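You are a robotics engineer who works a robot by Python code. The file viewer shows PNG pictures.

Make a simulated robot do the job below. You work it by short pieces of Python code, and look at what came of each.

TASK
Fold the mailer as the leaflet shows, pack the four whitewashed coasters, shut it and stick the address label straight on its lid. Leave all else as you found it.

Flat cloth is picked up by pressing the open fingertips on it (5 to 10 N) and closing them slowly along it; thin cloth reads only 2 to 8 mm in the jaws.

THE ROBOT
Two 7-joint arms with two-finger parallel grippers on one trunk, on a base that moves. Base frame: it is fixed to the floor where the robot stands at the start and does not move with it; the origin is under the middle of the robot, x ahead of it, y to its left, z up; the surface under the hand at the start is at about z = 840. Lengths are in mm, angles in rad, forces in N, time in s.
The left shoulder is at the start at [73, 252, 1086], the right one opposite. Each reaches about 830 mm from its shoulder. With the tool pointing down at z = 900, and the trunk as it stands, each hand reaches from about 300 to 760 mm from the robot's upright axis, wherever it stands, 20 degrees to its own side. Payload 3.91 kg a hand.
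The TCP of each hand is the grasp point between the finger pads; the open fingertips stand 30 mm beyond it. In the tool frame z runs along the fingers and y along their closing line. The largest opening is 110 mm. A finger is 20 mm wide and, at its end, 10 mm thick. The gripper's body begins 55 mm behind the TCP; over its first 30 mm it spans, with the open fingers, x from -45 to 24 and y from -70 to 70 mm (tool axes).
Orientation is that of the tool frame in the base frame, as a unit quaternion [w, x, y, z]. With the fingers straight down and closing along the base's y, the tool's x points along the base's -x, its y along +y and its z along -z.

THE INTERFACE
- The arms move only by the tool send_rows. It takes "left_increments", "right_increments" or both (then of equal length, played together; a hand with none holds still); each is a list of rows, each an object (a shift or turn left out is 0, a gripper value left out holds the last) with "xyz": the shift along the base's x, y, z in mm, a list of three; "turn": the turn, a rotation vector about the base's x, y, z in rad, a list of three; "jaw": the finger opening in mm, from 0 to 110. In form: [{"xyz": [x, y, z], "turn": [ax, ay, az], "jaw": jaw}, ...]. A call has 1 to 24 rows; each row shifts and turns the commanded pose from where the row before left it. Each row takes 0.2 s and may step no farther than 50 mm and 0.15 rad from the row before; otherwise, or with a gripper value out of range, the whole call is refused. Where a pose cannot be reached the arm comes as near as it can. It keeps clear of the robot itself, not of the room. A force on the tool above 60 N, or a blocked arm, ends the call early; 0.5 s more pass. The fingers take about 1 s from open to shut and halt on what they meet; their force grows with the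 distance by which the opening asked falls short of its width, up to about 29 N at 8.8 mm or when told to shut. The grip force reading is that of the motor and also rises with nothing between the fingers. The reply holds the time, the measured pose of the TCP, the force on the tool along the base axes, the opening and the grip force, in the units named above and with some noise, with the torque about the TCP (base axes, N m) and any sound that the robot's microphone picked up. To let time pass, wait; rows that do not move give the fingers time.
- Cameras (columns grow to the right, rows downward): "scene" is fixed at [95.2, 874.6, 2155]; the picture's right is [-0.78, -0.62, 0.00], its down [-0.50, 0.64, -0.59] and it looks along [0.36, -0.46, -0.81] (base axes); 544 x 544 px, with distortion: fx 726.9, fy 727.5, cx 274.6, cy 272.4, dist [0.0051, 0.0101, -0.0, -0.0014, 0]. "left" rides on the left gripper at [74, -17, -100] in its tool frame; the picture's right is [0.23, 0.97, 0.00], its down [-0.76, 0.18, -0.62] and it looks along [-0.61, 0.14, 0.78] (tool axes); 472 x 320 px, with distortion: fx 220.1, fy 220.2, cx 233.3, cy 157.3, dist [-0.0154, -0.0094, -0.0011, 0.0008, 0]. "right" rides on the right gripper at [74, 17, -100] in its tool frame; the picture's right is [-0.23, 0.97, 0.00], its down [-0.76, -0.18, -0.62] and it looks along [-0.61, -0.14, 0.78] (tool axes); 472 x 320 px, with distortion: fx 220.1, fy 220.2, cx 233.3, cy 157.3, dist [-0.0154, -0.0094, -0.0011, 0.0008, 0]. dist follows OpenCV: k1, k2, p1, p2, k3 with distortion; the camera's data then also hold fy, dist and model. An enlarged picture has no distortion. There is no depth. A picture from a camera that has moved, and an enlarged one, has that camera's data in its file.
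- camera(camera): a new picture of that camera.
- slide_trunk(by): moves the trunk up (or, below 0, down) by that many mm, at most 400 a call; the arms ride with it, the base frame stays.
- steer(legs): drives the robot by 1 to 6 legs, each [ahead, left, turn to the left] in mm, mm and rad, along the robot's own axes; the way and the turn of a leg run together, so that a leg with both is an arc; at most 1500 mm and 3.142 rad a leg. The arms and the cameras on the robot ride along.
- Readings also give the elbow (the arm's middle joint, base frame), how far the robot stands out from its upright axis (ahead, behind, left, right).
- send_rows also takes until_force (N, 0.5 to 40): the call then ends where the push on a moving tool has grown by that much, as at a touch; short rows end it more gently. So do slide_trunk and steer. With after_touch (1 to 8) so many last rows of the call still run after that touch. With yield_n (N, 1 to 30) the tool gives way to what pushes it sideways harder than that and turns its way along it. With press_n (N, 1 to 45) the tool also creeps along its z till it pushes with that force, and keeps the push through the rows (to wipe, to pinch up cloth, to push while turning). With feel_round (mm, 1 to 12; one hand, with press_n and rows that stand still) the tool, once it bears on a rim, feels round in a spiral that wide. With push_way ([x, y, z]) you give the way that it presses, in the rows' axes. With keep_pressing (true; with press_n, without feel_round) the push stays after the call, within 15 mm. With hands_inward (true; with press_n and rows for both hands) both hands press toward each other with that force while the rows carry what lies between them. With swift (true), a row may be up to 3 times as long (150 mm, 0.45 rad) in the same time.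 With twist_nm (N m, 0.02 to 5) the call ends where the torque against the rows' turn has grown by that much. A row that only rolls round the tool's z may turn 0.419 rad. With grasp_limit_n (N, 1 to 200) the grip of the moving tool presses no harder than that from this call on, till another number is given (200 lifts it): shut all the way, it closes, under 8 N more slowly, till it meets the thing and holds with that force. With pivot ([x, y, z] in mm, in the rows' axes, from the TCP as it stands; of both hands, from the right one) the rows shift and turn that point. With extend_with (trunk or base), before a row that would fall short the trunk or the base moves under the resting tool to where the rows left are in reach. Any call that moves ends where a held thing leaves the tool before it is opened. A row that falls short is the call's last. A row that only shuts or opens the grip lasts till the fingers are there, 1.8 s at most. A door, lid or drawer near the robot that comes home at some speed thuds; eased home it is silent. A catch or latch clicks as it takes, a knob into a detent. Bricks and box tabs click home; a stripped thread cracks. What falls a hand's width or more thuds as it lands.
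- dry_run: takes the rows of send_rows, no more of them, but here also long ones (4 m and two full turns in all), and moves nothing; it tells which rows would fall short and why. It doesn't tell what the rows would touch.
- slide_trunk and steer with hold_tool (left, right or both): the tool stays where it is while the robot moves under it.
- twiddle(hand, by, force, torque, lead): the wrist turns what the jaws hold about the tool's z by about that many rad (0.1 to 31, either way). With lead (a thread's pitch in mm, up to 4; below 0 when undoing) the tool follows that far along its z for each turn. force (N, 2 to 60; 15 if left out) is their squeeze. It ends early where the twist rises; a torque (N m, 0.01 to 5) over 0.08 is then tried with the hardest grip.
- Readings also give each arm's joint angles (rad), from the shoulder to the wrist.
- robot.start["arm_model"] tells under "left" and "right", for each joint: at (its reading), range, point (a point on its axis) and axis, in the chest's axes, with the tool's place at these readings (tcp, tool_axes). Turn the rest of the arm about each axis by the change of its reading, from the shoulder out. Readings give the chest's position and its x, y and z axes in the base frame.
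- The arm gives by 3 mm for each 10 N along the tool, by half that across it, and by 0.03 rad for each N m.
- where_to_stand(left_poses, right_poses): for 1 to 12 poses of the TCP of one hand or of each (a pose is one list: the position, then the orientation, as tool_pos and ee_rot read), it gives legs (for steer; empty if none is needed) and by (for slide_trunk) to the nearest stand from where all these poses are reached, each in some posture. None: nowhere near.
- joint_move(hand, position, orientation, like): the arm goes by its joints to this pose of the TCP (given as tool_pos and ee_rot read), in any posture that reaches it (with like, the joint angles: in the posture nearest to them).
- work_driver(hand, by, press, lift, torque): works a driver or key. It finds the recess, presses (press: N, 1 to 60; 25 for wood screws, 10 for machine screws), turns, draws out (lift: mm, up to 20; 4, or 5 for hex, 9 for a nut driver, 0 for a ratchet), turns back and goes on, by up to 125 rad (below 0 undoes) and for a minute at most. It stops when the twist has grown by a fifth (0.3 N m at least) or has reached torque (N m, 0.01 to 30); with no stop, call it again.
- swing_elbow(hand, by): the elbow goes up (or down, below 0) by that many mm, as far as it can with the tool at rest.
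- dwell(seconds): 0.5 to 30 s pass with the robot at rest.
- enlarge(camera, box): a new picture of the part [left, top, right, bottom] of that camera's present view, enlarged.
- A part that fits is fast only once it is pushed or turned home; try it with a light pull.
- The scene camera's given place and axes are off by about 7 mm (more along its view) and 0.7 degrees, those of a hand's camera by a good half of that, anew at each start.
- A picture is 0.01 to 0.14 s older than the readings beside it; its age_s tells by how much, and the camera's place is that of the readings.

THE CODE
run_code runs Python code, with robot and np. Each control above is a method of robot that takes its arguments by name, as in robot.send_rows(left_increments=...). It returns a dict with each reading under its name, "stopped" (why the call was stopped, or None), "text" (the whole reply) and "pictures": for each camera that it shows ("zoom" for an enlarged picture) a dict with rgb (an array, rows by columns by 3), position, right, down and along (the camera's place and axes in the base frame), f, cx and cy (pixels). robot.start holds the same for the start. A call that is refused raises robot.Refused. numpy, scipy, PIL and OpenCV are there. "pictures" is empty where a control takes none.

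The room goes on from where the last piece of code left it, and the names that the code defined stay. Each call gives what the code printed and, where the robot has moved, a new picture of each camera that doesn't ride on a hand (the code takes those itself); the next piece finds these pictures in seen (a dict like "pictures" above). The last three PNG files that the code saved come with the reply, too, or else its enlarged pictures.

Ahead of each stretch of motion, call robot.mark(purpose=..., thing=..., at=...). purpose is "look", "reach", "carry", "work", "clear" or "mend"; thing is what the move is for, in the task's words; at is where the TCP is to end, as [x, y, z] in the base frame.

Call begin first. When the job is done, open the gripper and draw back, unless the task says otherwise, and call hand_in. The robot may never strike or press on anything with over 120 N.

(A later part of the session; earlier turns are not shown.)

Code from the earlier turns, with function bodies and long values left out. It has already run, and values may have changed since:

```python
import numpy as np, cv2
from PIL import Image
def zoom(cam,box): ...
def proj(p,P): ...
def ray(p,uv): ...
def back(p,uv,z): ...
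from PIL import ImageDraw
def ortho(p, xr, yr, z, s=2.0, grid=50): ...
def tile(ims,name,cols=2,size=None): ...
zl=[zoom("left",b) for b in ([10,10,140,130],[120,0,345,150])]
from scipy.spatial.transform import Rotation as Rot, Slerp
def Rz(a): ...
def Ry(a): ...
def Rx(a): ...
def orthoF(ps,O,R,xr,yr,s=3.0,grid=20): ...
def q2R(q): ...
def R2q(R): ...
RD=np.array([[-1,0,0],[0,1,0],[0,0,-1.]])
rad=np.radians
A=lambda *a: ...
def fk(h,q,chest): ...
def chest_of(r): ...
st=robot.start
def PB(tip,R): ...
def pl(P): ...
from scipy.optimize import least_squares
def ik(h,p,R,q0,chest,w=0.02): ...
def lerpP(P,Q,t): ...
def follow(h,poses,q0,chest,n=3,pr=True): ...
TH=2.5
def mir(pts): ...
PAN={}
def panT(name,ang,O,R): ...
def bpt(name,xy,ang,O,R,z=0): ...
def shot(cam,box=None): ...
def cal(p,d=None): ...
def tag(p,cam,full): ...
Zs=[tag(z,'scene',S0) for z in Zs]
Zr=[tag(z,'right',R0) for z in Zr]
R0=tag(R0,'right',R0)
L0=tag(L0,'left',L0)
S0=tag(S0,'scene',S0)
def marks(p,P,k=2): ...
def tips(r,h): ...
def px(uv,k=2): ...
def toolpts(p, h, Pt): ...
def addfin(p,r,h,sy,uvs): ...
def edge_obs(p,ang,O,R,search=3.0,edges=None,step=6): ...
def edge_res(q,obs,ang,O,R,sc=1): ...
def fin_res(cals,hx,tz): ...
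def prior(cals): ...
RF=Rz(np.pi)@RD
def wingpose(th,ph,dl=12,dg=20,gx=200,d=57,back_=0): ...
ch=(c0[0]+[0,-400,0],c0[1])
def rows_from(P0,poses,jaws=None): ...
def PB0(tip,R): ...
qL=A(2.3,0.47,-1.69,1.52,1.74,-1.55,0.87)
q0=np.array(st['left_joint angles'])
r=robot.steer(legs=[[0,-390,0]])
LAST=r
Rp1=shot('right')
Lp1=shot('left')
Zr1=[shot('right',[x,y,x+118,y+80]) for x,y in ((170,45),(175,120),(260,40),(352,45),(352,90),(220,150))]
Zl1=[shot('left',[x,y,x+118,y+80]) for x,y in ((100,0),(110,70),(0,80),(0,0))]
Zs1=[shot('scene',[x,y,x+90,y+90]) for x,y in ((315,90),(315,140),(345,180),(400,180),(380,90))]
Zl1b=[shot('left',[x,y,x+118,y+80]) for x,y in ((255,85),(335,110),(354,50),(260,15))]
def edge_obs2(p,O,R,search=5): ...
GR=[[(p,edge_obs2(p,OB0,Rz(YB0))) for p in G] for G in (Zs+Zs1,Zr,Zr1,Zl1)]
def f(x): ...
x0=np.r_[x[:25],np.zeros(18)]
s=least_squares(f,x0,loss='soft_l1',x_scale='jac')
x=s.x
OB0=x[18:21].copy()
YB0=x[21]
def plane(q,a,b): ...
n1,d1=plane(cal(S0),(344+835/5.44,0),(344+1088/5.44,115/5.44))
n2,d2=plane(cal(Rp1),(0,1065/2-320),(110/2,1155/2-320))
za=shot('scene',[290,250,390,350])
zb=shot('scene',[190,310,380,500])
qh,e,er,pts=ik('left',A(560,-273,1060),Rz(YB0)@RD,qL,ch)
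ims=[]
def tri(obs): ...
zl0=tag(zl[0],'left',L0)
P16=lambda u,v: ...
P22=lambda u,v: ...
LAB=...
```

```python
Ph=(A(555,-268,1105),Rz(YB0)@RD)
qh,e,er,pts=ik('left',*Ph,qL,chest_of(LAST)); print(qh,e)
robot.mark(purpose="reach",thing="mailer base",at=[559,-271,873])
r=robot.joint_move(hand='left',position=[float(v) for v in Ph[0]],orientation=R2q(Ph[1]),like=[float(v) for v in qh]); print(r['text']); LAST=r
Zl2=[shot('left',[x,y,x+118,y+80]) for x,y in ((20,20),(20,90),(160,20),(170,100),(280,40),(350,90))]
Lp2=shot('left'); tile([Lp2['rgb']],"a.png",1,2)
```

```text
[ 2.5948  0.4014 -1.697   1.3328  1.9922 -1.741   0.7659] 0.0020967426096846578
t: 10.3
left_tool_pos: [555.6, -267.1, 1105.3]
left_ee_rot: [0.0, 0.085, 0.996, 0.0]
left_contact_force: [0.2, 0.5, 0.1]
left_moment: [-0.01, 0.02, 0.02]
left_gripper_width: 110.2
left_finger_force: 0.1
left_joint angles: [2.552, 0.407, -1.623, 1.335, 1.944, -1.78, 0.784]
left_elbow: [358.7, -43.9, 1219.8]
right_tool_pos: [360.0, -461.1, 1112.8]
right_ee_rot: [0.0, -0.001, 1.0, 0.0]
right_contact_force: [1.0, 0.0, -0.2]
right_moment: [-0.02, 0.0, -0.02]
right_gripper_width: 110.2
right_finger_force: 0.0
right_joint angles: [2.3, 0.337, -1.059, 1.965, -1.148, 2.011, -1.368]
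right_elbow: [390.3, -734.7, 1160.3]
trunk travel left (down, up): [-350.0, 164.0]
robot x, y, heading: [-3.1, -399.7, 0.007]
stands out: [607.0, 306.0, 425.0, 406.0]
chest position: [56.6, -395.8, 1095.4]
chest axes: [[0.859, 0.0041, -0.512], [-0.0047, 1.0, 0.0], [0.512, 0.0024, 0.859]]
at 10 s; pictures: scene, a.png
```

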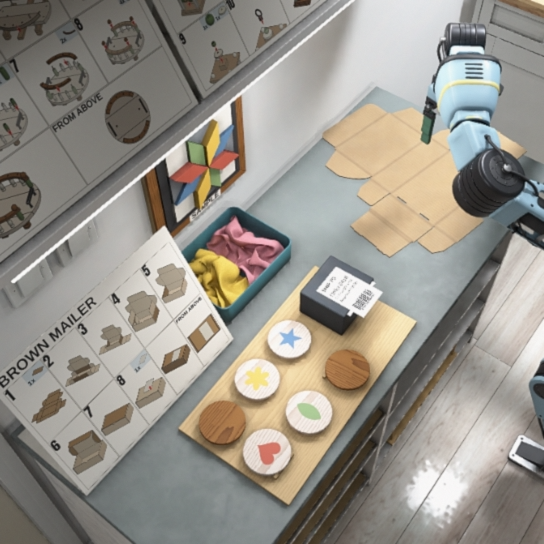

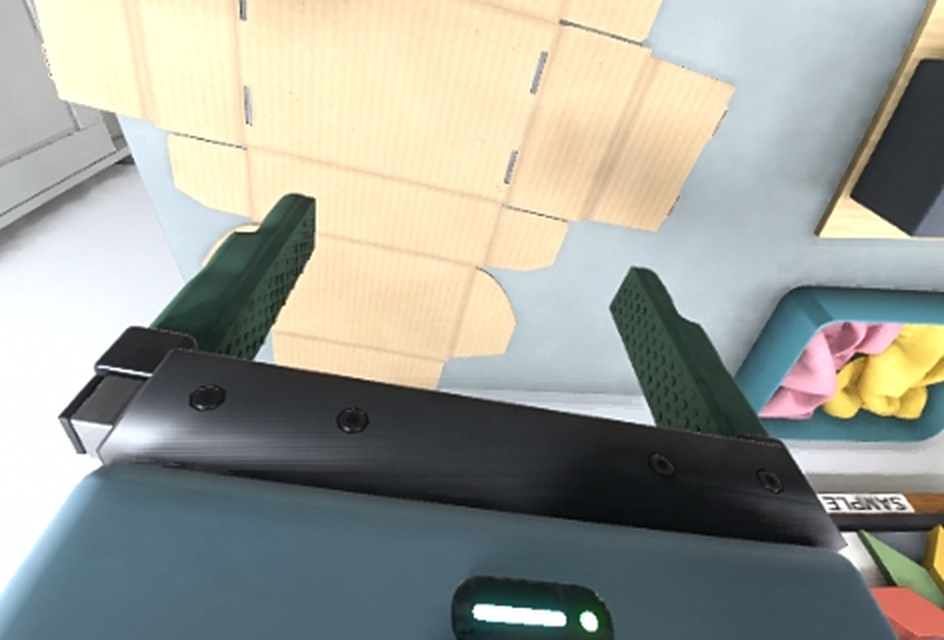

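```python
from scipy.ndimage import gaussian_filter1d
def meas(h,r=None):
    r=r or LAST; return np.array(r[h+'_tool_pos'],float), q2R(r[h+'_ee_rot'])
CMD={'left':(Ph[0].copy(),Ph[1].copy()),'right':(A(360.6,-461.6,1112.7),Rz(0.002)@RD)}
JAW={'left':110.,'right':110.}
def path(h,wps,v=40,w=0.125,sm=0.6,start=None):
    """wps: list of (pose, jaw or None[, v]) -> one (pose,jaw) per row, corners rounded"""
    cur=start or CMD[h]; jaw=JAW[h]; Ps=[cur[0]]; Rs_=[cur[1]]; Js=[jaw]; K=10
    for wp in wps:
        P=wp[0]; j=jaw if wp[1] is None else wp[1]; vv=wp[2] if len(wp)>2 else v
        n=max(np.linalg.norm(P[0]-cur[0])/vv,Rot.from_matrix(P[1]@cur[1].T).magnitude()/w,abs(j-jaw)/22,0.1)
        m=max(1,int(np.ceil(n*K)))
        for t in np.arange(1,m+1)/m:
            Q=lerpP(cur,P,t); Ps.append(Q[0]); Rs_.append(Q[1]); Js.append(jaw+(j-jaw)*t)
        cur=P; jaw=j
    q=Rot.from_matrix(np.array(Rs_)).as_quat()
    for i in range(1,len(q)):
        if q[i]@q[i-1]<0: q[i]*=-1
    D=np.c_[np.array(Ps),q,Js]; end=D[-1].copy()
    if sm:
        pad=int(1.3*sm*K); D=np.r_[np.repeat(D[:1],pad,0),D,np.repeat(D[-1:],pad,0)]; D=gaussian_filter1d(D,sm*K,axis=0,mode='nearest')
    D[-1]=end; N=int(np.ceil((len(D)-1)/K)); idx=np.linspace(0,len(D)-1,N+1)[1:]
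    S=np.array([np.interp(idx,np.arange(len(D)),D[:,k]) for k in range(8)]).T
    return [((s_[:3],Rot.from_quat(s_[3:7]).as_matrix()),s_[7]) for s_ in S]
def brief(r):
    out=['t %.1f stopped %s'%(r['t'],r['stopped'])]
    for h in ('left','right'):
        p,R=meas(h,r); out.append('%s pos %s dcmd %s drot %.3f F %s M %s jaw %.1f grip %.1f'%(h[0],p,(p-CMD[h][0]).round(1),Rot.from_matrix(R@CMD[h][1].T).magnitude(),r[h+'_contact_force'],r[h+'_moment'],r[h+'_gripper_width'],r[h+'_finger_force']))
    known=('t:','left_','right_','trunk travel','robot x','stands out','chest ')
    out+=[l for l in r['text'].split('\n') if not l.startswith(known)]
    print('\n'.join(out))
def mkrows(h,steps):
    js=[]; j0=JAW[h]
    for P,j in steps:
        js.append(None if j is None or abs(j-j0)<0.05 else j); j0=j0 if js[-1] is None else j
    return rows_from(CMD[h],[s_[0] for s_ in steps],js)
def run(left=None,right=None,resync=(),quiet=False,**kw):
    global LAST
    S={h:list(s_) for h,s_ in (('left',left),('right',right)) if s_}
    n=max(len(s_) for s_ in S.values())
    for h in S: S[h]+=[S[h][-1]]*(n-len(S[h]))
    nc=int(np.ceil(n/24)); sz=int(np.ceil(n/nc))
    for i in range(0,n,sz):
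        args={h+'_increments':mkrows(h,S[h][i:i+sz]) for h in S}
        r=robot.send_rows(**args,**kw); LAST=r
        for h in S:
            P,j=S[h][i:i+sz][-1]; CMD[h]=P
            if j is not None: JAW[h]=j
        if r['stopped'] or 'short' in r['text']:
            brief(r)
            for h in S: CMD[h]=meas(h,r)
            return r
    if not quiet: brief(r)
    for h in resync: CMD[h]=(meas(h,r)[0],CMD[h][1])
    return r
def dry(h,steps):
    k=int(np.ceil(len(steps)/24)); ss=steps[k-1::k]
    if ss[-1] is not steps[-1]: ss=ss[:23]+[steps[-1]]
    print(h,len(steps),'rows:',robot.dry_run(**{h+'_increments':mkrows(h,ss)})['text'])
st1=path('left',[(PB0((0,56,12),RD),70)])
dry('left',st1)
robot.mark(purpose="reach",thing="mailer base",at=[559,-275,873])
r=run(left=st1)
Rl=CMD['left'][1]; p0=CMD['left'][0]
r=run(left=[((p0-[0,0,k],Rl),70) for k in (4,7,9,11,13,15,17)],until_force=4)
print(r['text'])
```

```text
left 7 rows: every row is in reach
t 12.1 stopped None
l pos [ 558.5 -274.8  883.2] dcmd [ 0.4  0.2 -0.6] drot 0.003 F [0.5, 0.2, -0.4] M [0.02, 0.01, 0.0] jaw 70.1 grip 0.2
r pos [ 359.7 -460.9 1113.1] dcmd [-0.9  0.7  0.4] drot 0.003 F [0.1, -0.6, -0.6] M [-0.01, 0.02, 0.01] jaw 110.2 grip 0.0
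left joints allow a turn about the tool's z of: [3.84, -2.094]
t 13.9 stopped stopped in row 7 (left hand): the force on the tool changed by as much as was asked; the commanded pose now lies on the row's line, as far along as the tool got
l pos [ 559.4 -274.7  873.6] dcmd [1.3 0.3 6.8] drot 0.003 F [-0.2, -0.5, 0.5] M [0.0, 0.02, 0.0] jaw 70.1 grip 0.0
r pos [ 360.  -461.  1112.7] dcmd [-0.6  0.6  0. ] drot 0.000 F [0.0, 0.5, 0.4] M [0.0, 0.04, 0.01] jaw 110.2 grip 0.0
left joints allow a turn about the tool's z of: [3.84, -2.094]
stopped in row 7 (left hand): the force on the tool changed by as much as was asked; the commanded pose now lies on the row's line, as far along as the tool got
t: 13.9
left_tool_pos: [559.4, -274.7, 873.6]
left_ee_rot: [0.0, 0.085, 0.996, -0.001]
left_contact_force: [-0.2, -0.5, 0.5]
left_moment: [0.0, 0.02, 0.0]
left_gripper_width: 70.1
left_finger_force: 0.0
left_joint angles: [2.231, 0.452, -1.799, 1.534, 1.688, -1.398, 0.885]
left_elbow: [383.9, -26.4, 1110.2]
right_tool_pos: [360.0, -461.0, 1112.7]
right_ee_rot: [0.0, -0.001, 1.0, 0.0]
right_contact_force: [0.0, 0.5, 0.4]
right_moment: [0.0, 0.04, 0.01]
right_gripper_width: 110.2
right_finger_force: 0.0
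right_joint angles: [2.309, 0.333, -1.054, 1.96, -1.143, 2.016, -1.368]
right_elbow: [392.0, -732.8, 1156.9]
left joints allow a turn about the tool's z of: [3.84, -2.094]
trunk travel left (down, up): [-346.0, 169.0]
robot x, y, heading: [-3.1, -399.6, 0.007]
stands out: [609.0, 307.0, 444.0, 406.0]
chest position: [56.2, -397.4, 1092.5]
chest axes: [[0.857, 0.004, -0.5153], [-0.0047, 1.0, 0.0], [0.5152, 0.0024, 0.857]]
stopped in row 7 (left hand): the force on the tool changed by as much as was asked; the commanded pose now lies on the row's line, as far along as the tool got
at 14 s; pictures: scene
```

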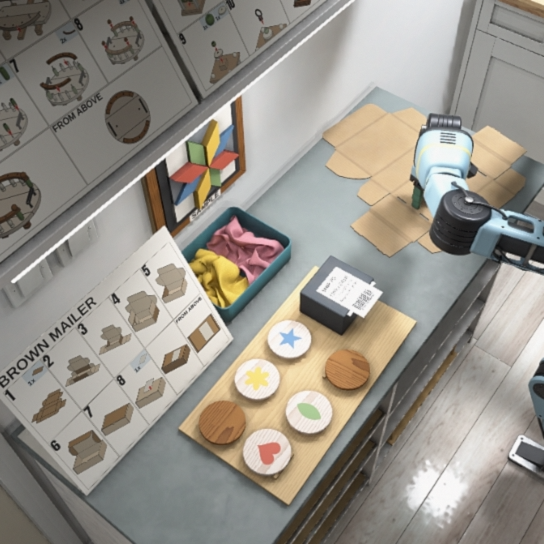

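```python
CMD['left']=(A(558.8,-274.8,873.4),Rl)
d=A(479,-401,0)-A(OB0[0],OB0[1],0)
tgt=(CMD['left'][0]+d,Rl)
steps=[(CMD['left'],70)]*3+path('left',[(tgt,70)],v=16,sm=1.0)+[(tgt,70)]*2
robot.mark(purpose="carry",thing="mailer",at=[float(v) for v in tgt[0].round(0)])
r=run(left=steps,press_n=9,keep_pressing=True,resync=('left',))
Zs3=[shot('scene',[x,y,x+90,y+90]) for x,y in ((345,90),(345,150),(380,180),(440,100))]
Rp3=shot('right'); Lp3=shot('left'); tile([Lp3['rgb'],Rp3['rgb']],"a.png",1,2)
```

```text
t 16.9 stopped None
l pos [ 490.  -345.2  873.1] dcmd [ 0.9  0.4 -0.3] drot 0.003 F [1.1, 1.8, 9.0] M [0.08, -0.06, -0.03] jaw 70.2 grip 0.3
r pos [ 359.9 -460.9 1112.7] dcmd [-0.7  0.7  0. ] drot 0.003 F [-0.3, 0.5, 0.5] M [0.0, -0.02, -0.01] jaw 110.2 grip 0.0
left joints allow a turn about the tool's z of: [4.189, -1.745]
at 17 s; pictures: scene, a.png
```

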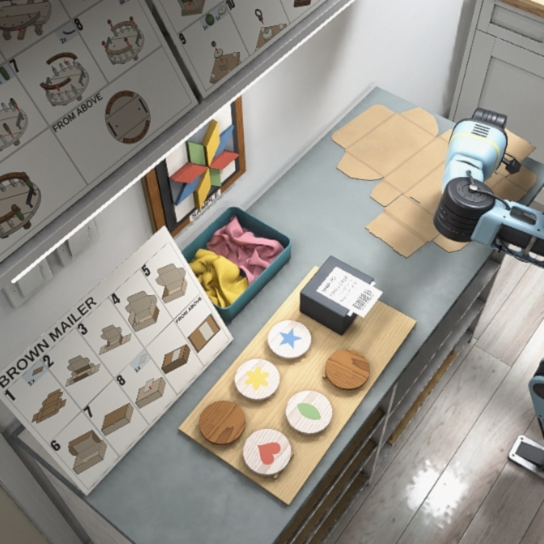

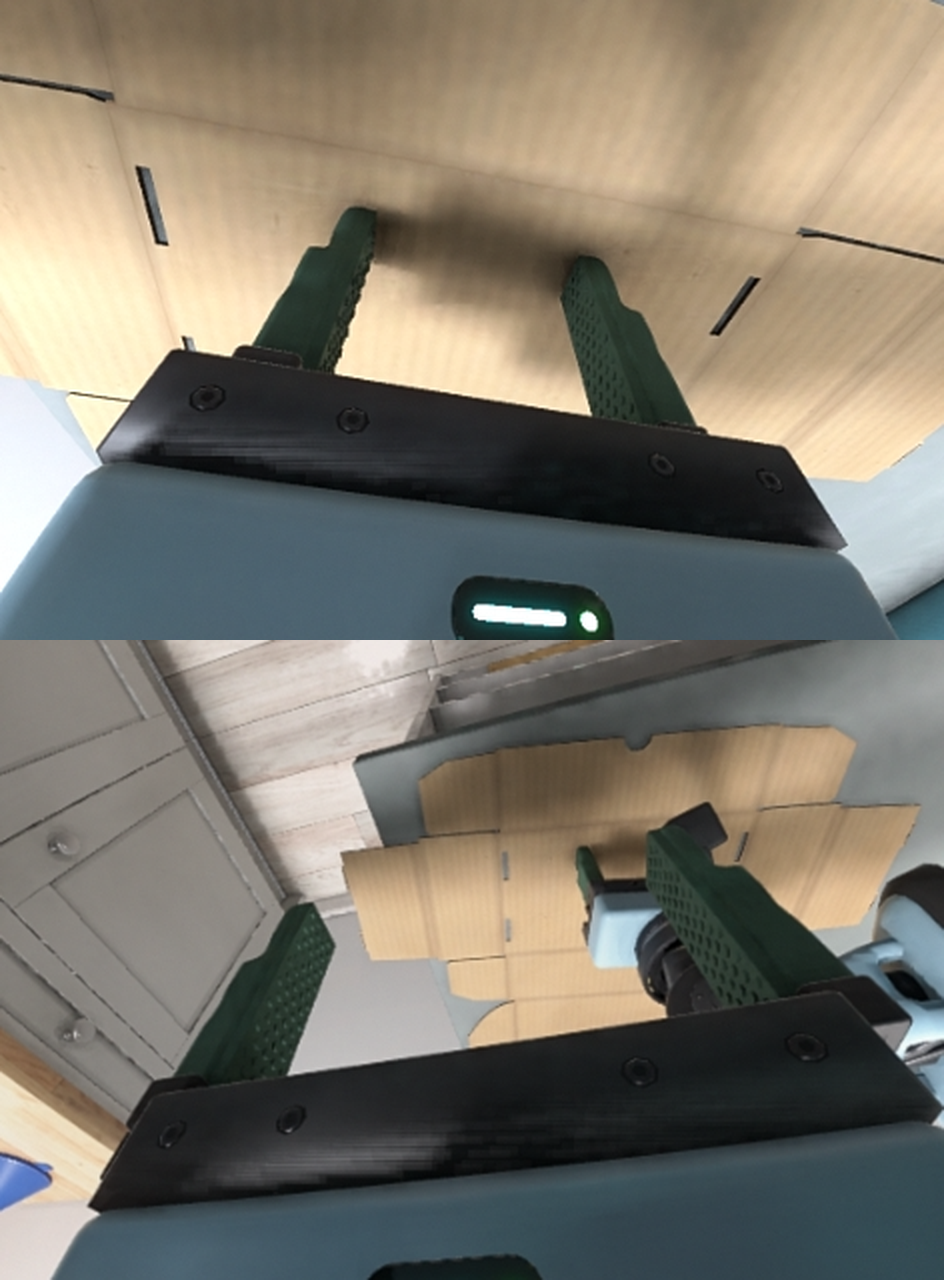

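```python
def fitflat(pics,O,yaw,ang={},edges=None,searches=(12,5,2.5),free=()):
    x=np.r_[O[0],O[1],yaw,[ang.get(k,0) for k in free]]
    for sr in searches:
        an=dict(ang); an.update(dict(zip(free,x[3:])))
        obs=[(cal(p),edge_obs(p,an,A(x[0],x[1],ZB),Rz(x[2]),sr,edges)) for p in pics]
        def f(x):
            an=dict(ang); an.update(dict(zip(free,x[3:])))
            return np.concatenate([edge_res(q,o,an,A(x[0],x[1],ZB),Rz(x[2])) for q,o in obs])
        s=least_squares(f,x,loss='soft_l1',f_scale=0.5,x_scale='jac'); x=s.x
    print('fit',x[:2].round(1),'yaw %.2f'%np.degrees(x[2]),dict(zip(free,x[3:].round(1))),'n',len(s.fun),'rms %.2f'%np.sqrt(np.mean(s.fun**2)))
    return A(x[0],x[1],ZB),x[2]
ZB=841.9
def overlay(p,ang,O,R,k=2,names=None):
    q=cal(p); im=Image.fromarray(p['rgb']).resize((int(p['rgb'].shape[1]*k),int(p['rgb'].shape[0]*k)),Image.LANCZOS); d=ImageDraw.Draw(im,'RGBA')
    for nm in (names or PAN):
        poly=np.array(PAN[nm][3]+PAN[nm][3][:1],float)
        for a,b in zip(poly[:-1],poly[1:]):
            P=bpt(nm,np.linspace(a,b,12),ang,O,R,TH/2); D=P-q['position']; zc=D@q['along']
            ok=(zc>10)&(np.linalg.norm(D,axis=1)<2.1*zc)
            uv=(proj(q,P)+.5)*k
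            for i in range(11):
                if ok[i] and ok[i+1]: d.line([tuple(uv[i]),tuple(uv[i+1])],fill=(255,0,0,160))
    return im
Zr3=[shot('right',[x,y,x+118,y+80]) for x,y in ((160,35),(165,110),(260,30),(352,35),(352,90),(210,140))]
O1,Y1=fitflat(Zr3,A(524,-357,0),YB0); O2,Y2=fitflat(Zs3,O1,Y1)
tile([overlay(Lp3,{},O1,Rz(Y1)),overlay(Rp3,{},O1,Rz(Y1))],"a.png",1)
z=shot('left',[150,90,210,130]); z_=shot('left',[265,115,325,155]); tile([z['rgb'],z_['rgb']],"b.png",2,1.5)
```

```text
fit [ 529.  -354.3] yaw -7.46 {} n 117 rms 0.42
fit [ 527.3 -351.4] yaw -7.58 {} n 91 rms 0.36
at 17 s; pictures: a.png, b.png
```

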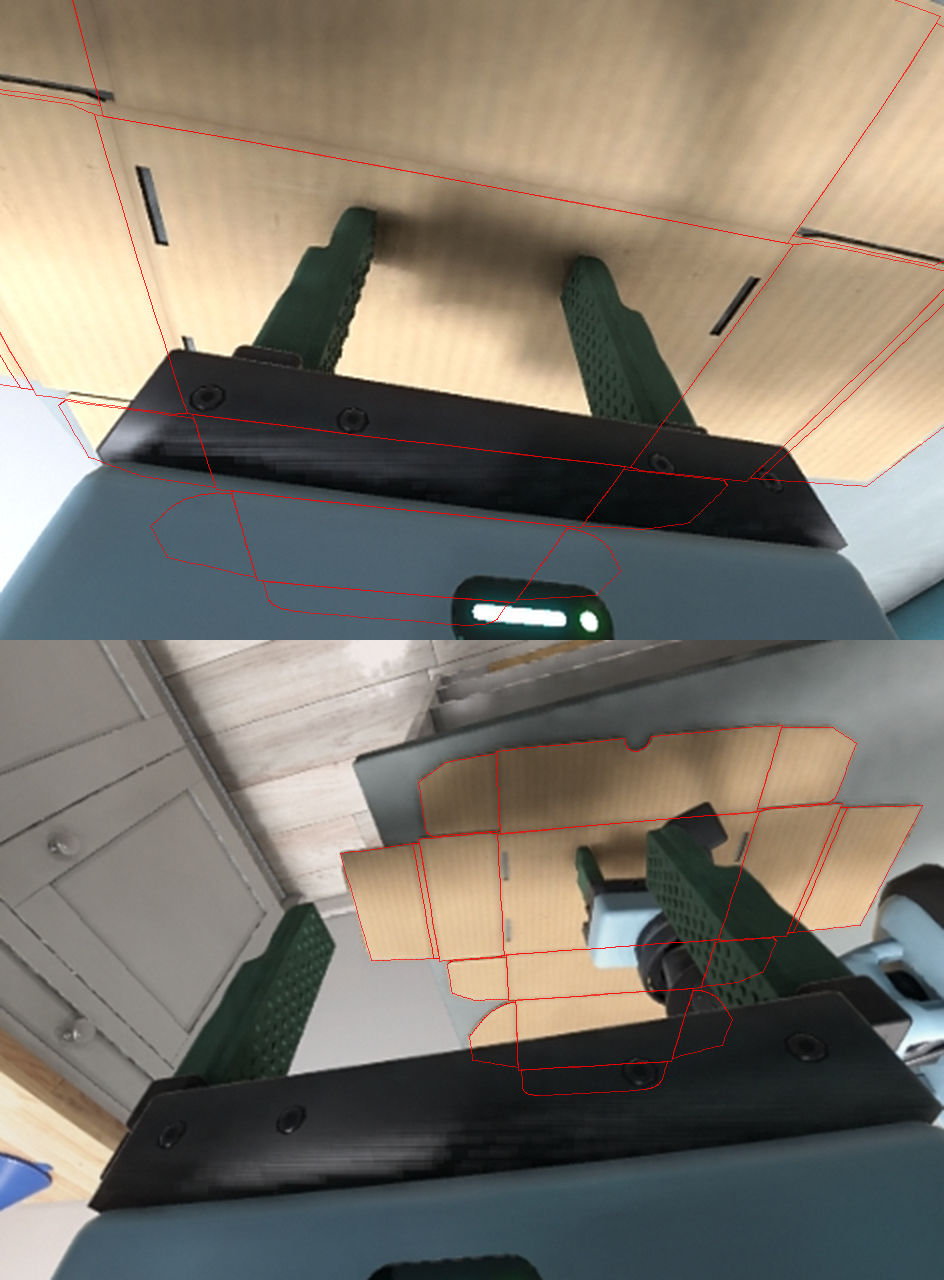

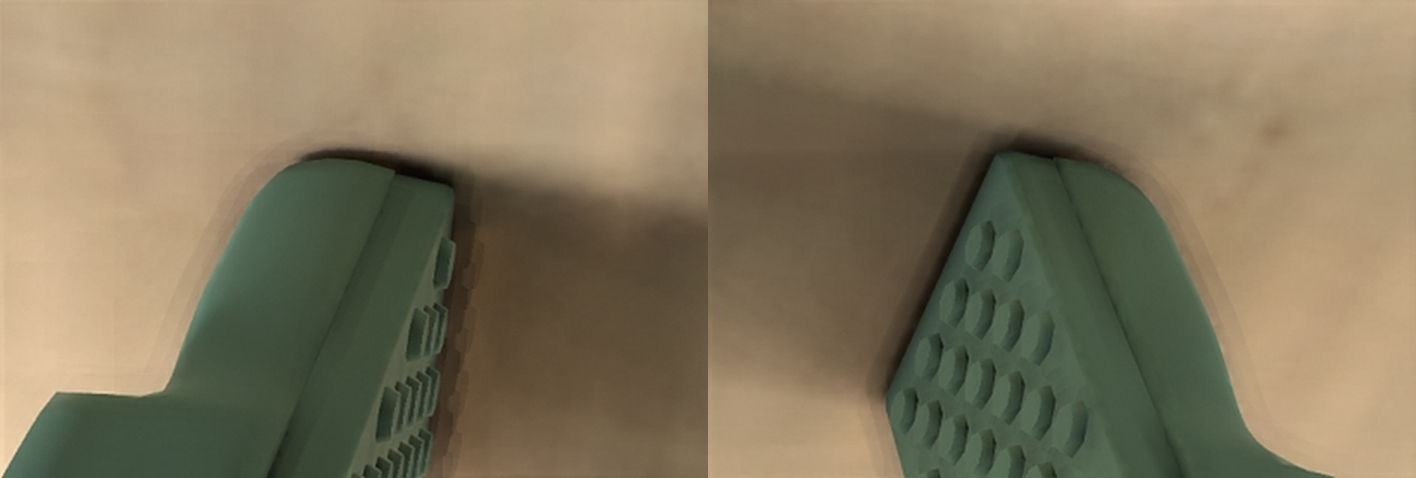

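```python
OB=A(528,-353,ZB); YB=rad(-7.5); RB=Rz(YB)
def PT(tcp,R): return OB+RB@np.array(tcp,float), RB@R
RS=Rx(rad(90))@RF
w1=(A(400,-600,1075),Rx(rad(25))@Rz(rad(-65))@RD); w2=(A(455,-690,950),Rx(rad(65))@Rz(rad(-135))@RD)
pre=PT((0,-310,0),RS)
steps=path('right',[(w1,90),(w2,60),(pre,40)],w=0.145)
dry('right',steps+path('right',[(PT((0,-245,0),RS),40),((PT((0,-245,0),RS)[0]+[-49,-48,0],RB@RS),0)],start=pre))
qs=follow('right',[w1,w2,pre,(PT((0,-245,0),RS)[0]+[-49,-48,0],RB@RS)],LAST['right_joint angles'],chest_of(LAST))
```

```text
right 33 rows: every row is in reach
r [ 400. -600. 1075.] err 0.0 0.00 [ 2.36  1.07 -1.31  2.12 -1.02  1.51 -0.85] elbow [ 252. -927. 1135.] wrist [ 400. -680. 1247.]
r [ 455. -690.  950.] err 0.0 0.00 [ 1.84  1.38 -1.42  1.83 -0.52  1.12 -0.67] elbow [ 167. -970. 1062.] wrist [ 455. -862. 1030.]
r [ 488. -660.  842.] err 0.0 0.00 [ 1.44  1.15 -1.41  1.56  0.    1.06 -0.53] elbow [ 205. -941.  985.] wrist [ 463. -849.  842.]
r [ 447. -644.  842.] err 0.0 0.00 [ 1.33  1.23 -1.35  1.73 -0.    0.96 -0.58] elbow [ 179. -953.  989.] wrist [ 422. -832.  842.]
at 17 s; pictures: scene
```

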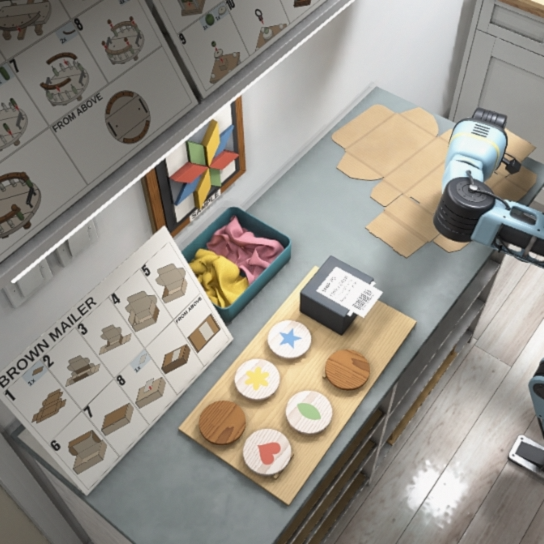

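```python
robot.mark(purpose="reach",thing="mailer's right side panel",at=[float(v) for v in PT((0,-245,0),RS)[0].round(0)])
r=run(right=steps)
print(r['right_elbow'],r['stands out'])
Rp4=shot('right'); tile([overlay(Rp4,{},OB,RB)],"a.png",1)
z=shot('scene',[440,90,544,194]); tile([overlay(z,{},OB,RB,1.6)],"b.png",1)
```

```text
t 23.1 stopped None
l pos [ 489.  -345.2  873.3] dcmd [-1.   0.   0.2] drot 0.004 F [0.7, 2.2, 8.9] M [0.11, -0.03, -0.03] jaw 70.2 grip 0.5
r pos [ 487.4 -659.6  842.4] dcmd [-0.1  0.7  0.5] drot 0.003 F [0.0, 0.5, 0.6] M [-0.02, 0.01, -0.01] jaw 40.3 grip 0.2
right joints allow a turn about the tool's z of: [4.014, -3.142]
[209.4, -941.2, 990.2] [570.0, 307.0, 404.0, 609.0]
at 23 s; pictures: scene, a.png, b.png
```

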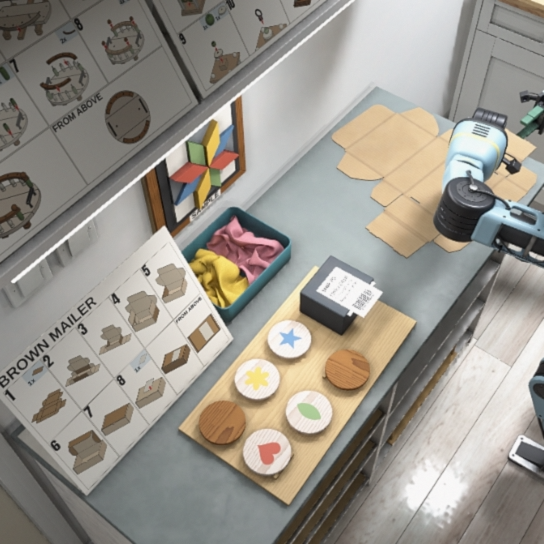

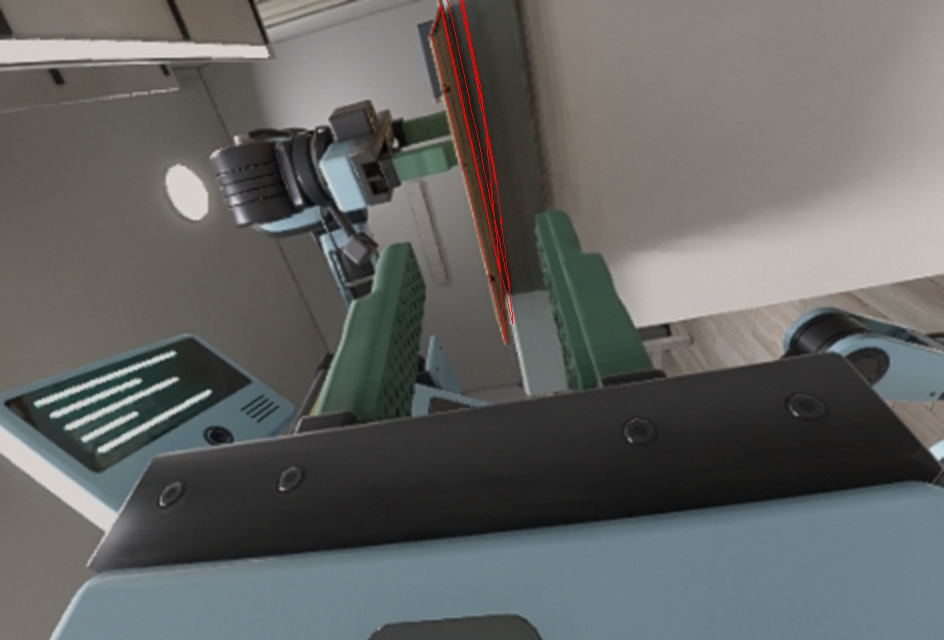

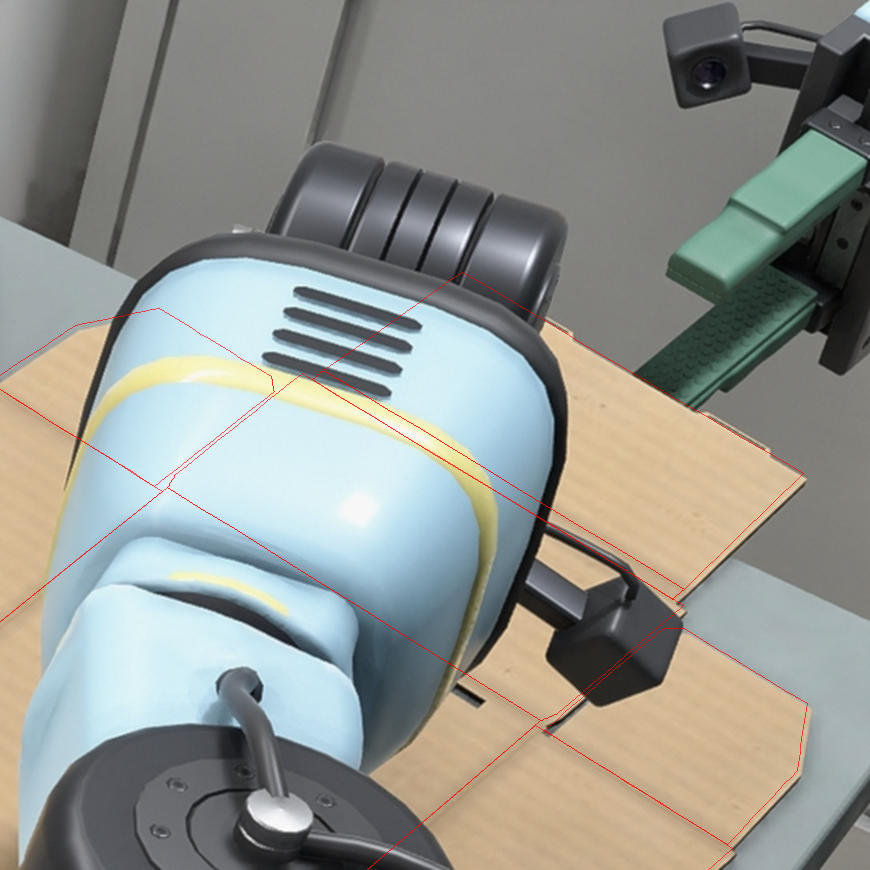

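```python
G=PT((0,-243,0),RS)
r=run(right=path('right',[(PT((0,-275,0),RS),34),(G,16)],v=25)+[(G,0)])
ON=A(481,-408,ZB); dsh=ON-OB
pl0=CMD['left'][0]; Rl2=Rz(YB)@RD
hold=ON+RB@A(-4,54,0); hold[2]=pl0[2]
robot.mark(purpose="carry",thing="mailer",at=[float(v) for v in (G[0]+dsh).round(0)])
# the left command lies about 2.7 mm under the reading while it presses
CMD['left']=(pl0-[0,0,2.7],CMD['left'][1])
ls=[((pl0+[0,0,4],CMD['left'][1]),70)]
ls+=path('left',[((hold+[0,0,4],Rl2),70)],v=4,w=0.02,start=ls[0][0])
rs=[(G,0)]*2+path('right',[((G[0]+dsh,G[1]),0)],v=18,sm=0.8)
r=run(left=ls,right=rs)
Zs4=[shot('scene',[x,y,x+90,y+90]) for x,y in ((345,100),(360,170),(454,110))]
O2,Y2=fitflat(Zs4,ON,YB)
Lp5=shot('left'); tile([overlay(Lp5,{},O2,Rz(Y2))],"a.png",1)
```

```text
t 25.0 stopped None
l pos [ 489.  -345.2  873.3] dcmd [-1.   0.   0.2] drot 0.003 F [0.5, 1.5, 7.8] M [0.09, -0.04, -0.04] jaw 70.2 grip 0.3
r pos [ 495.2 -591.8  843.1] dcmd [-1.1  2.1  1.2] drot 0.003 F [-0.3, 0.3, 0.8] M [-0.07, -0.01, -0.03] jaw 2.3 grip 29.1
right joints allow a turn about the tool's z of: [4.014, -3.316]
t 27.2 stopped None
l pos [ 484.3 -354.8  877.4] dcmd [ 0.2 -0.9  0.3] drot 0.003 F [-0.9, -0.1, 0.7] M [0.02, 0.03, 0.0] jaw 70.1 grip 0.1
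r pos [ 450.7 -648.8  842.1] dcmd [1.4 0.1 0.2] drot 0.003 F [1.3, 0.7, 0.1] M [0.01, -0.04, 0.01] jaw 2.2 grip 28.8
left joints allow a turn about the tool's z of: [4.189, -1.745]
right joints allow a turn about the tool's z of: [4.014, -3.316]
fit [ 481.1 -407.5] yaw -7.50 {} n 77 rms 0.51
at 27 s; pictures: scene, a.png
```

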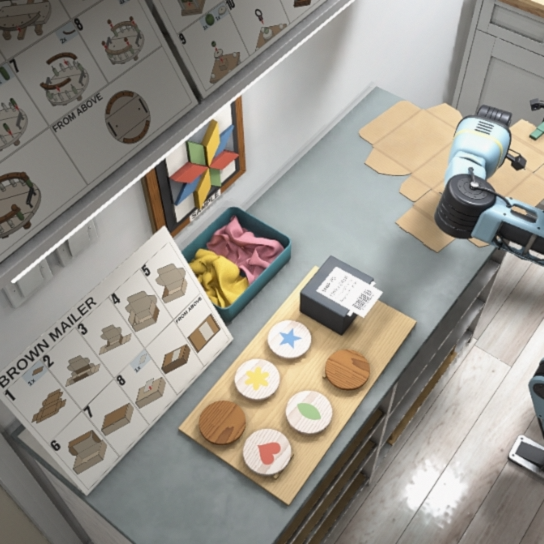

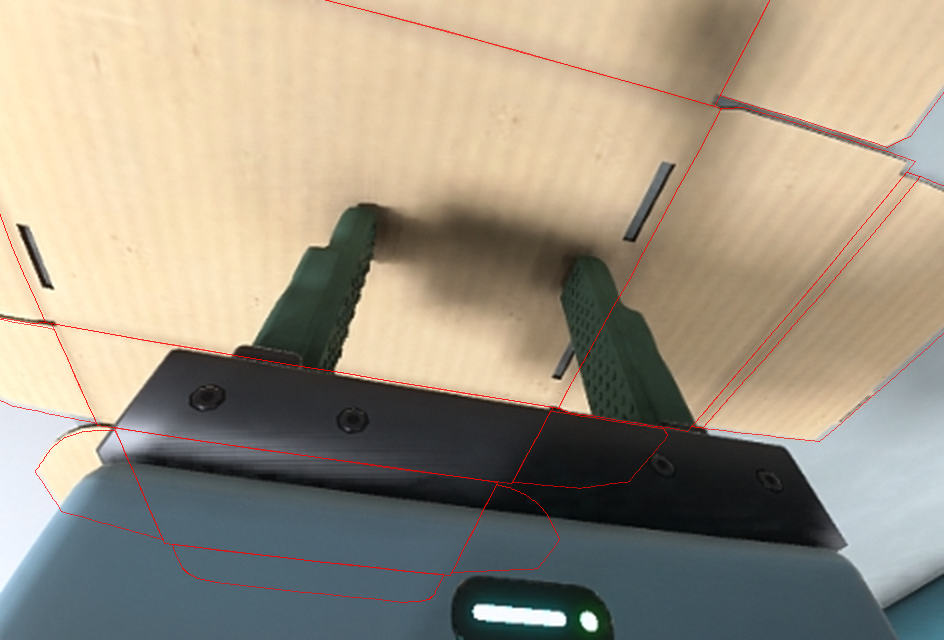

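```python
OB=A(481.0,-407.8,ZB); RB=Rz(YB)
robot.mark(purpose="work",thing="mailer base (hold down)",at=[484,-354,873])
pl0=CMD['left'][0]
r=run(left=[((pl0-[0,0,2],Rl2),70),((pl0-[0,0,4],Rl2),70)]+[((pl0-[0,0,4],Rl2),70)]*3,press_n=16,keep_pressing=True)
CMD['left']=(A(pl0[0],pl0[1],LAST['left_tool_pos'][2]-4.8),Rl2)
G=CMD['right']
Wg=wingpose(0,0,dl=0); Wpre=wingpose(0,0,dl=0,back_=55)
steps=[(G,22)]+path('right',[((G[0]-55*G[1][:,2],G[1]),30),((Wpre[0]+[-60,-22,0],lerpP(G,Wpre,.7)[1]),30),(Wpre,30)],v=35)
steps=[(P,max(j,22)) for P,j in steps]
for P,j in steps: print((RB.T@(P[0]+30*P[1][:,2]-OB)).round(0),end=' ')
test=steps+[(Wg,30)]+[(wingpose(t,min(t,70),dl=0),0) for t in (20,45,70,95,115)]
dry('right',test)
robot.mark(purpose="reach",thing="mailer lid's right wing",at=[float(v) for v in Wg[0].round(0)])
r=run(right=steps)
Rp6=shot('right'); z=shot('scene',[420,70,530,180])
tile([overlay(Rp6,{},OB,RB),overlay(z,{},OB,RB,1.4),ortho(cal(z),(560,760),(-660,-480),840,s=3,grid=20)],"a.png",2)
```

```text
t 28.4 stopped None
l pos [ 482.8 -354.6  873.1] dcmd [-1.3 -0.7  0. ] drot 0.001 F [-1.0, 2.6, 14.5] M [0.06, 0.04, -0.04] jaw 70.1 grip 0.0
r pos [ 450.4 -648.9  842.6] dcmd [1.1 0.  0.7] drot 0.002 F [2.1, 0.2, 0.8] M [-0.03, 0.01, 0.01] jaw 2.2 grip 29.2
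left joints allow a turn about the tool's z of: [4.189, -1.745]
[   0. -213.    0.] [   0. -227.    0.] [   4. -252.    0.] [  23. -256.    0.] [  55. -244.    0.] [  87. -230.    0.] [ 120. -216.    0.] [ 151. -201.    0.] [ 179. -188.    0.] [ 191. -182.    0.] right 16 rows: every row is in reach
t 31.8 stopped None
l pos [ 482.7 -354.6  873. ] dcmd [-1.4 -0.7  4.7] drot 0.002 F [-1.6, 2.2, 17.6] M [0.12, 0.04, -0.06] jaw 70.1 grip 0.1
r pos [ 633.5 -638.5  841.2] dcmd [ 0.3  1.1 -0.7] drot 0.005 F [-0.4, -0.1, -1.2] M [-0.01, -0.03, -0.02] jaw 29.2 grip 0.0
right joints allow a turn about the tool's z of: [4.014, -2.967]
at 32 s; pictures: scene, a.png
```

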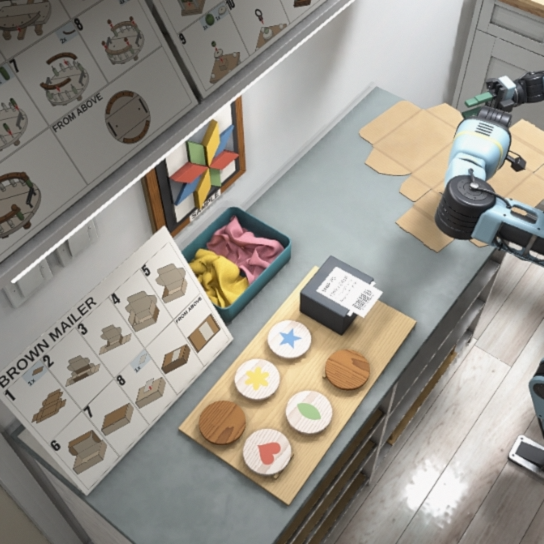

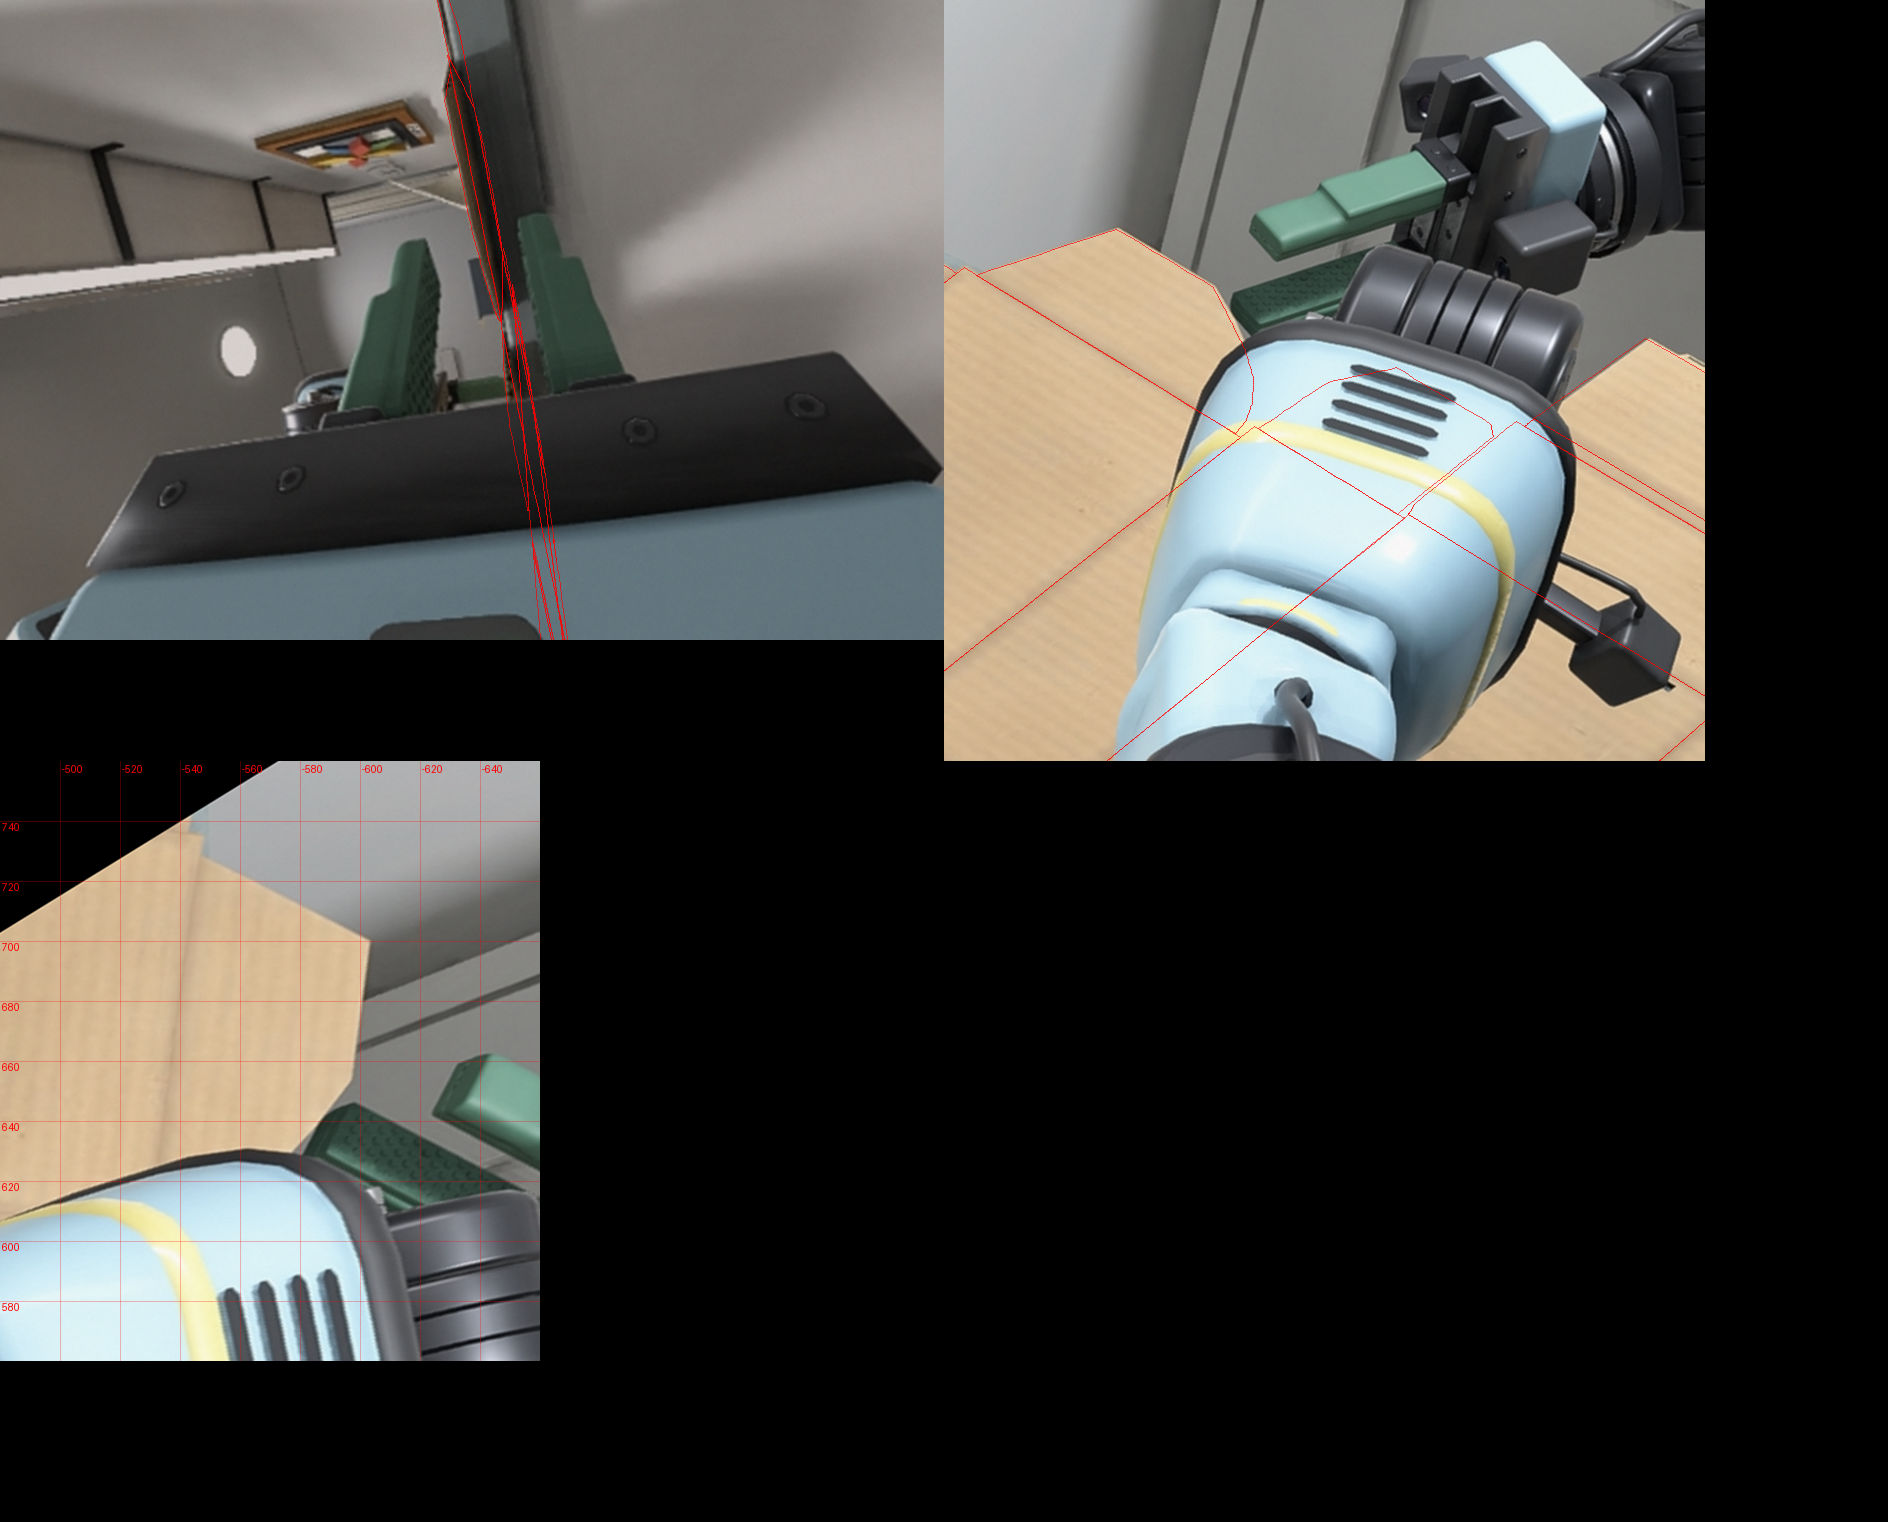

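```python
r=run(right=path('right',[(wingpose(0,0,dl=0,back_=20),26),(Wg,16)],v=22)+[(Wg,0)])
robot.mark(purpose="work",thing="mailer's back wall (fold up)",at=[float(v) for v in wingpose(115,72,dl=0)[0].round(0)])
ths=[2,6,12,18,24,30,36,42,48,54,60,65,68,70,70,70]
r=run(right=[(wingpose(t,t,dl=0),0) for t in ths])
z=shot('scene',[380,60,520,200]); Lp=shot('left'); an={'back':70}
tile([overlay(z,an,OB,RB,1.4),overlay(Lp,an,OB,RB)],"a.png",2)
```

```text
t 33.5 stopped None
l pos [ 482.7 -354.7  873.1] dcmd [-1.4 -0.8  4.8] drot 0.002 F [-1.5, 2.1, 17.3] M [0.07, 0.09, -0.04] jaw 70.1 grip 0.0
r pos [ 659.9 -590.2  841.6] dcmd [ 1.3  0.7 -0.3] drot 0.007 F [-0.6, 0.0, 1.6] M [0.09, 0.08, -0.03] jaw 2.3 grip 29.3
right joints allow a turn about the tool's z of: [4.014, -2.967]
t 36.8 stopped None
l pos [ 482.7 -355.   873.2] dcmd [-1.4 -1.1  4.9] drot 0.003 F [-2.8, 0.8, 14.7] M [0.05, 0.08, -0.12] jaw 70.1 grip 0.0
r pos [ 574.5 -579.4  966. ] dcmd [2.  0.1 0.1] drot 0.007 F [1.2, -0.8, -4.5] M [-0.26, -0.07, -0.02] jaw 2.2 grip 29.1
right joints allow a turn about the tool's z of: [5.236, -2.094]
at 37 s; pictures: scene, a.png
```

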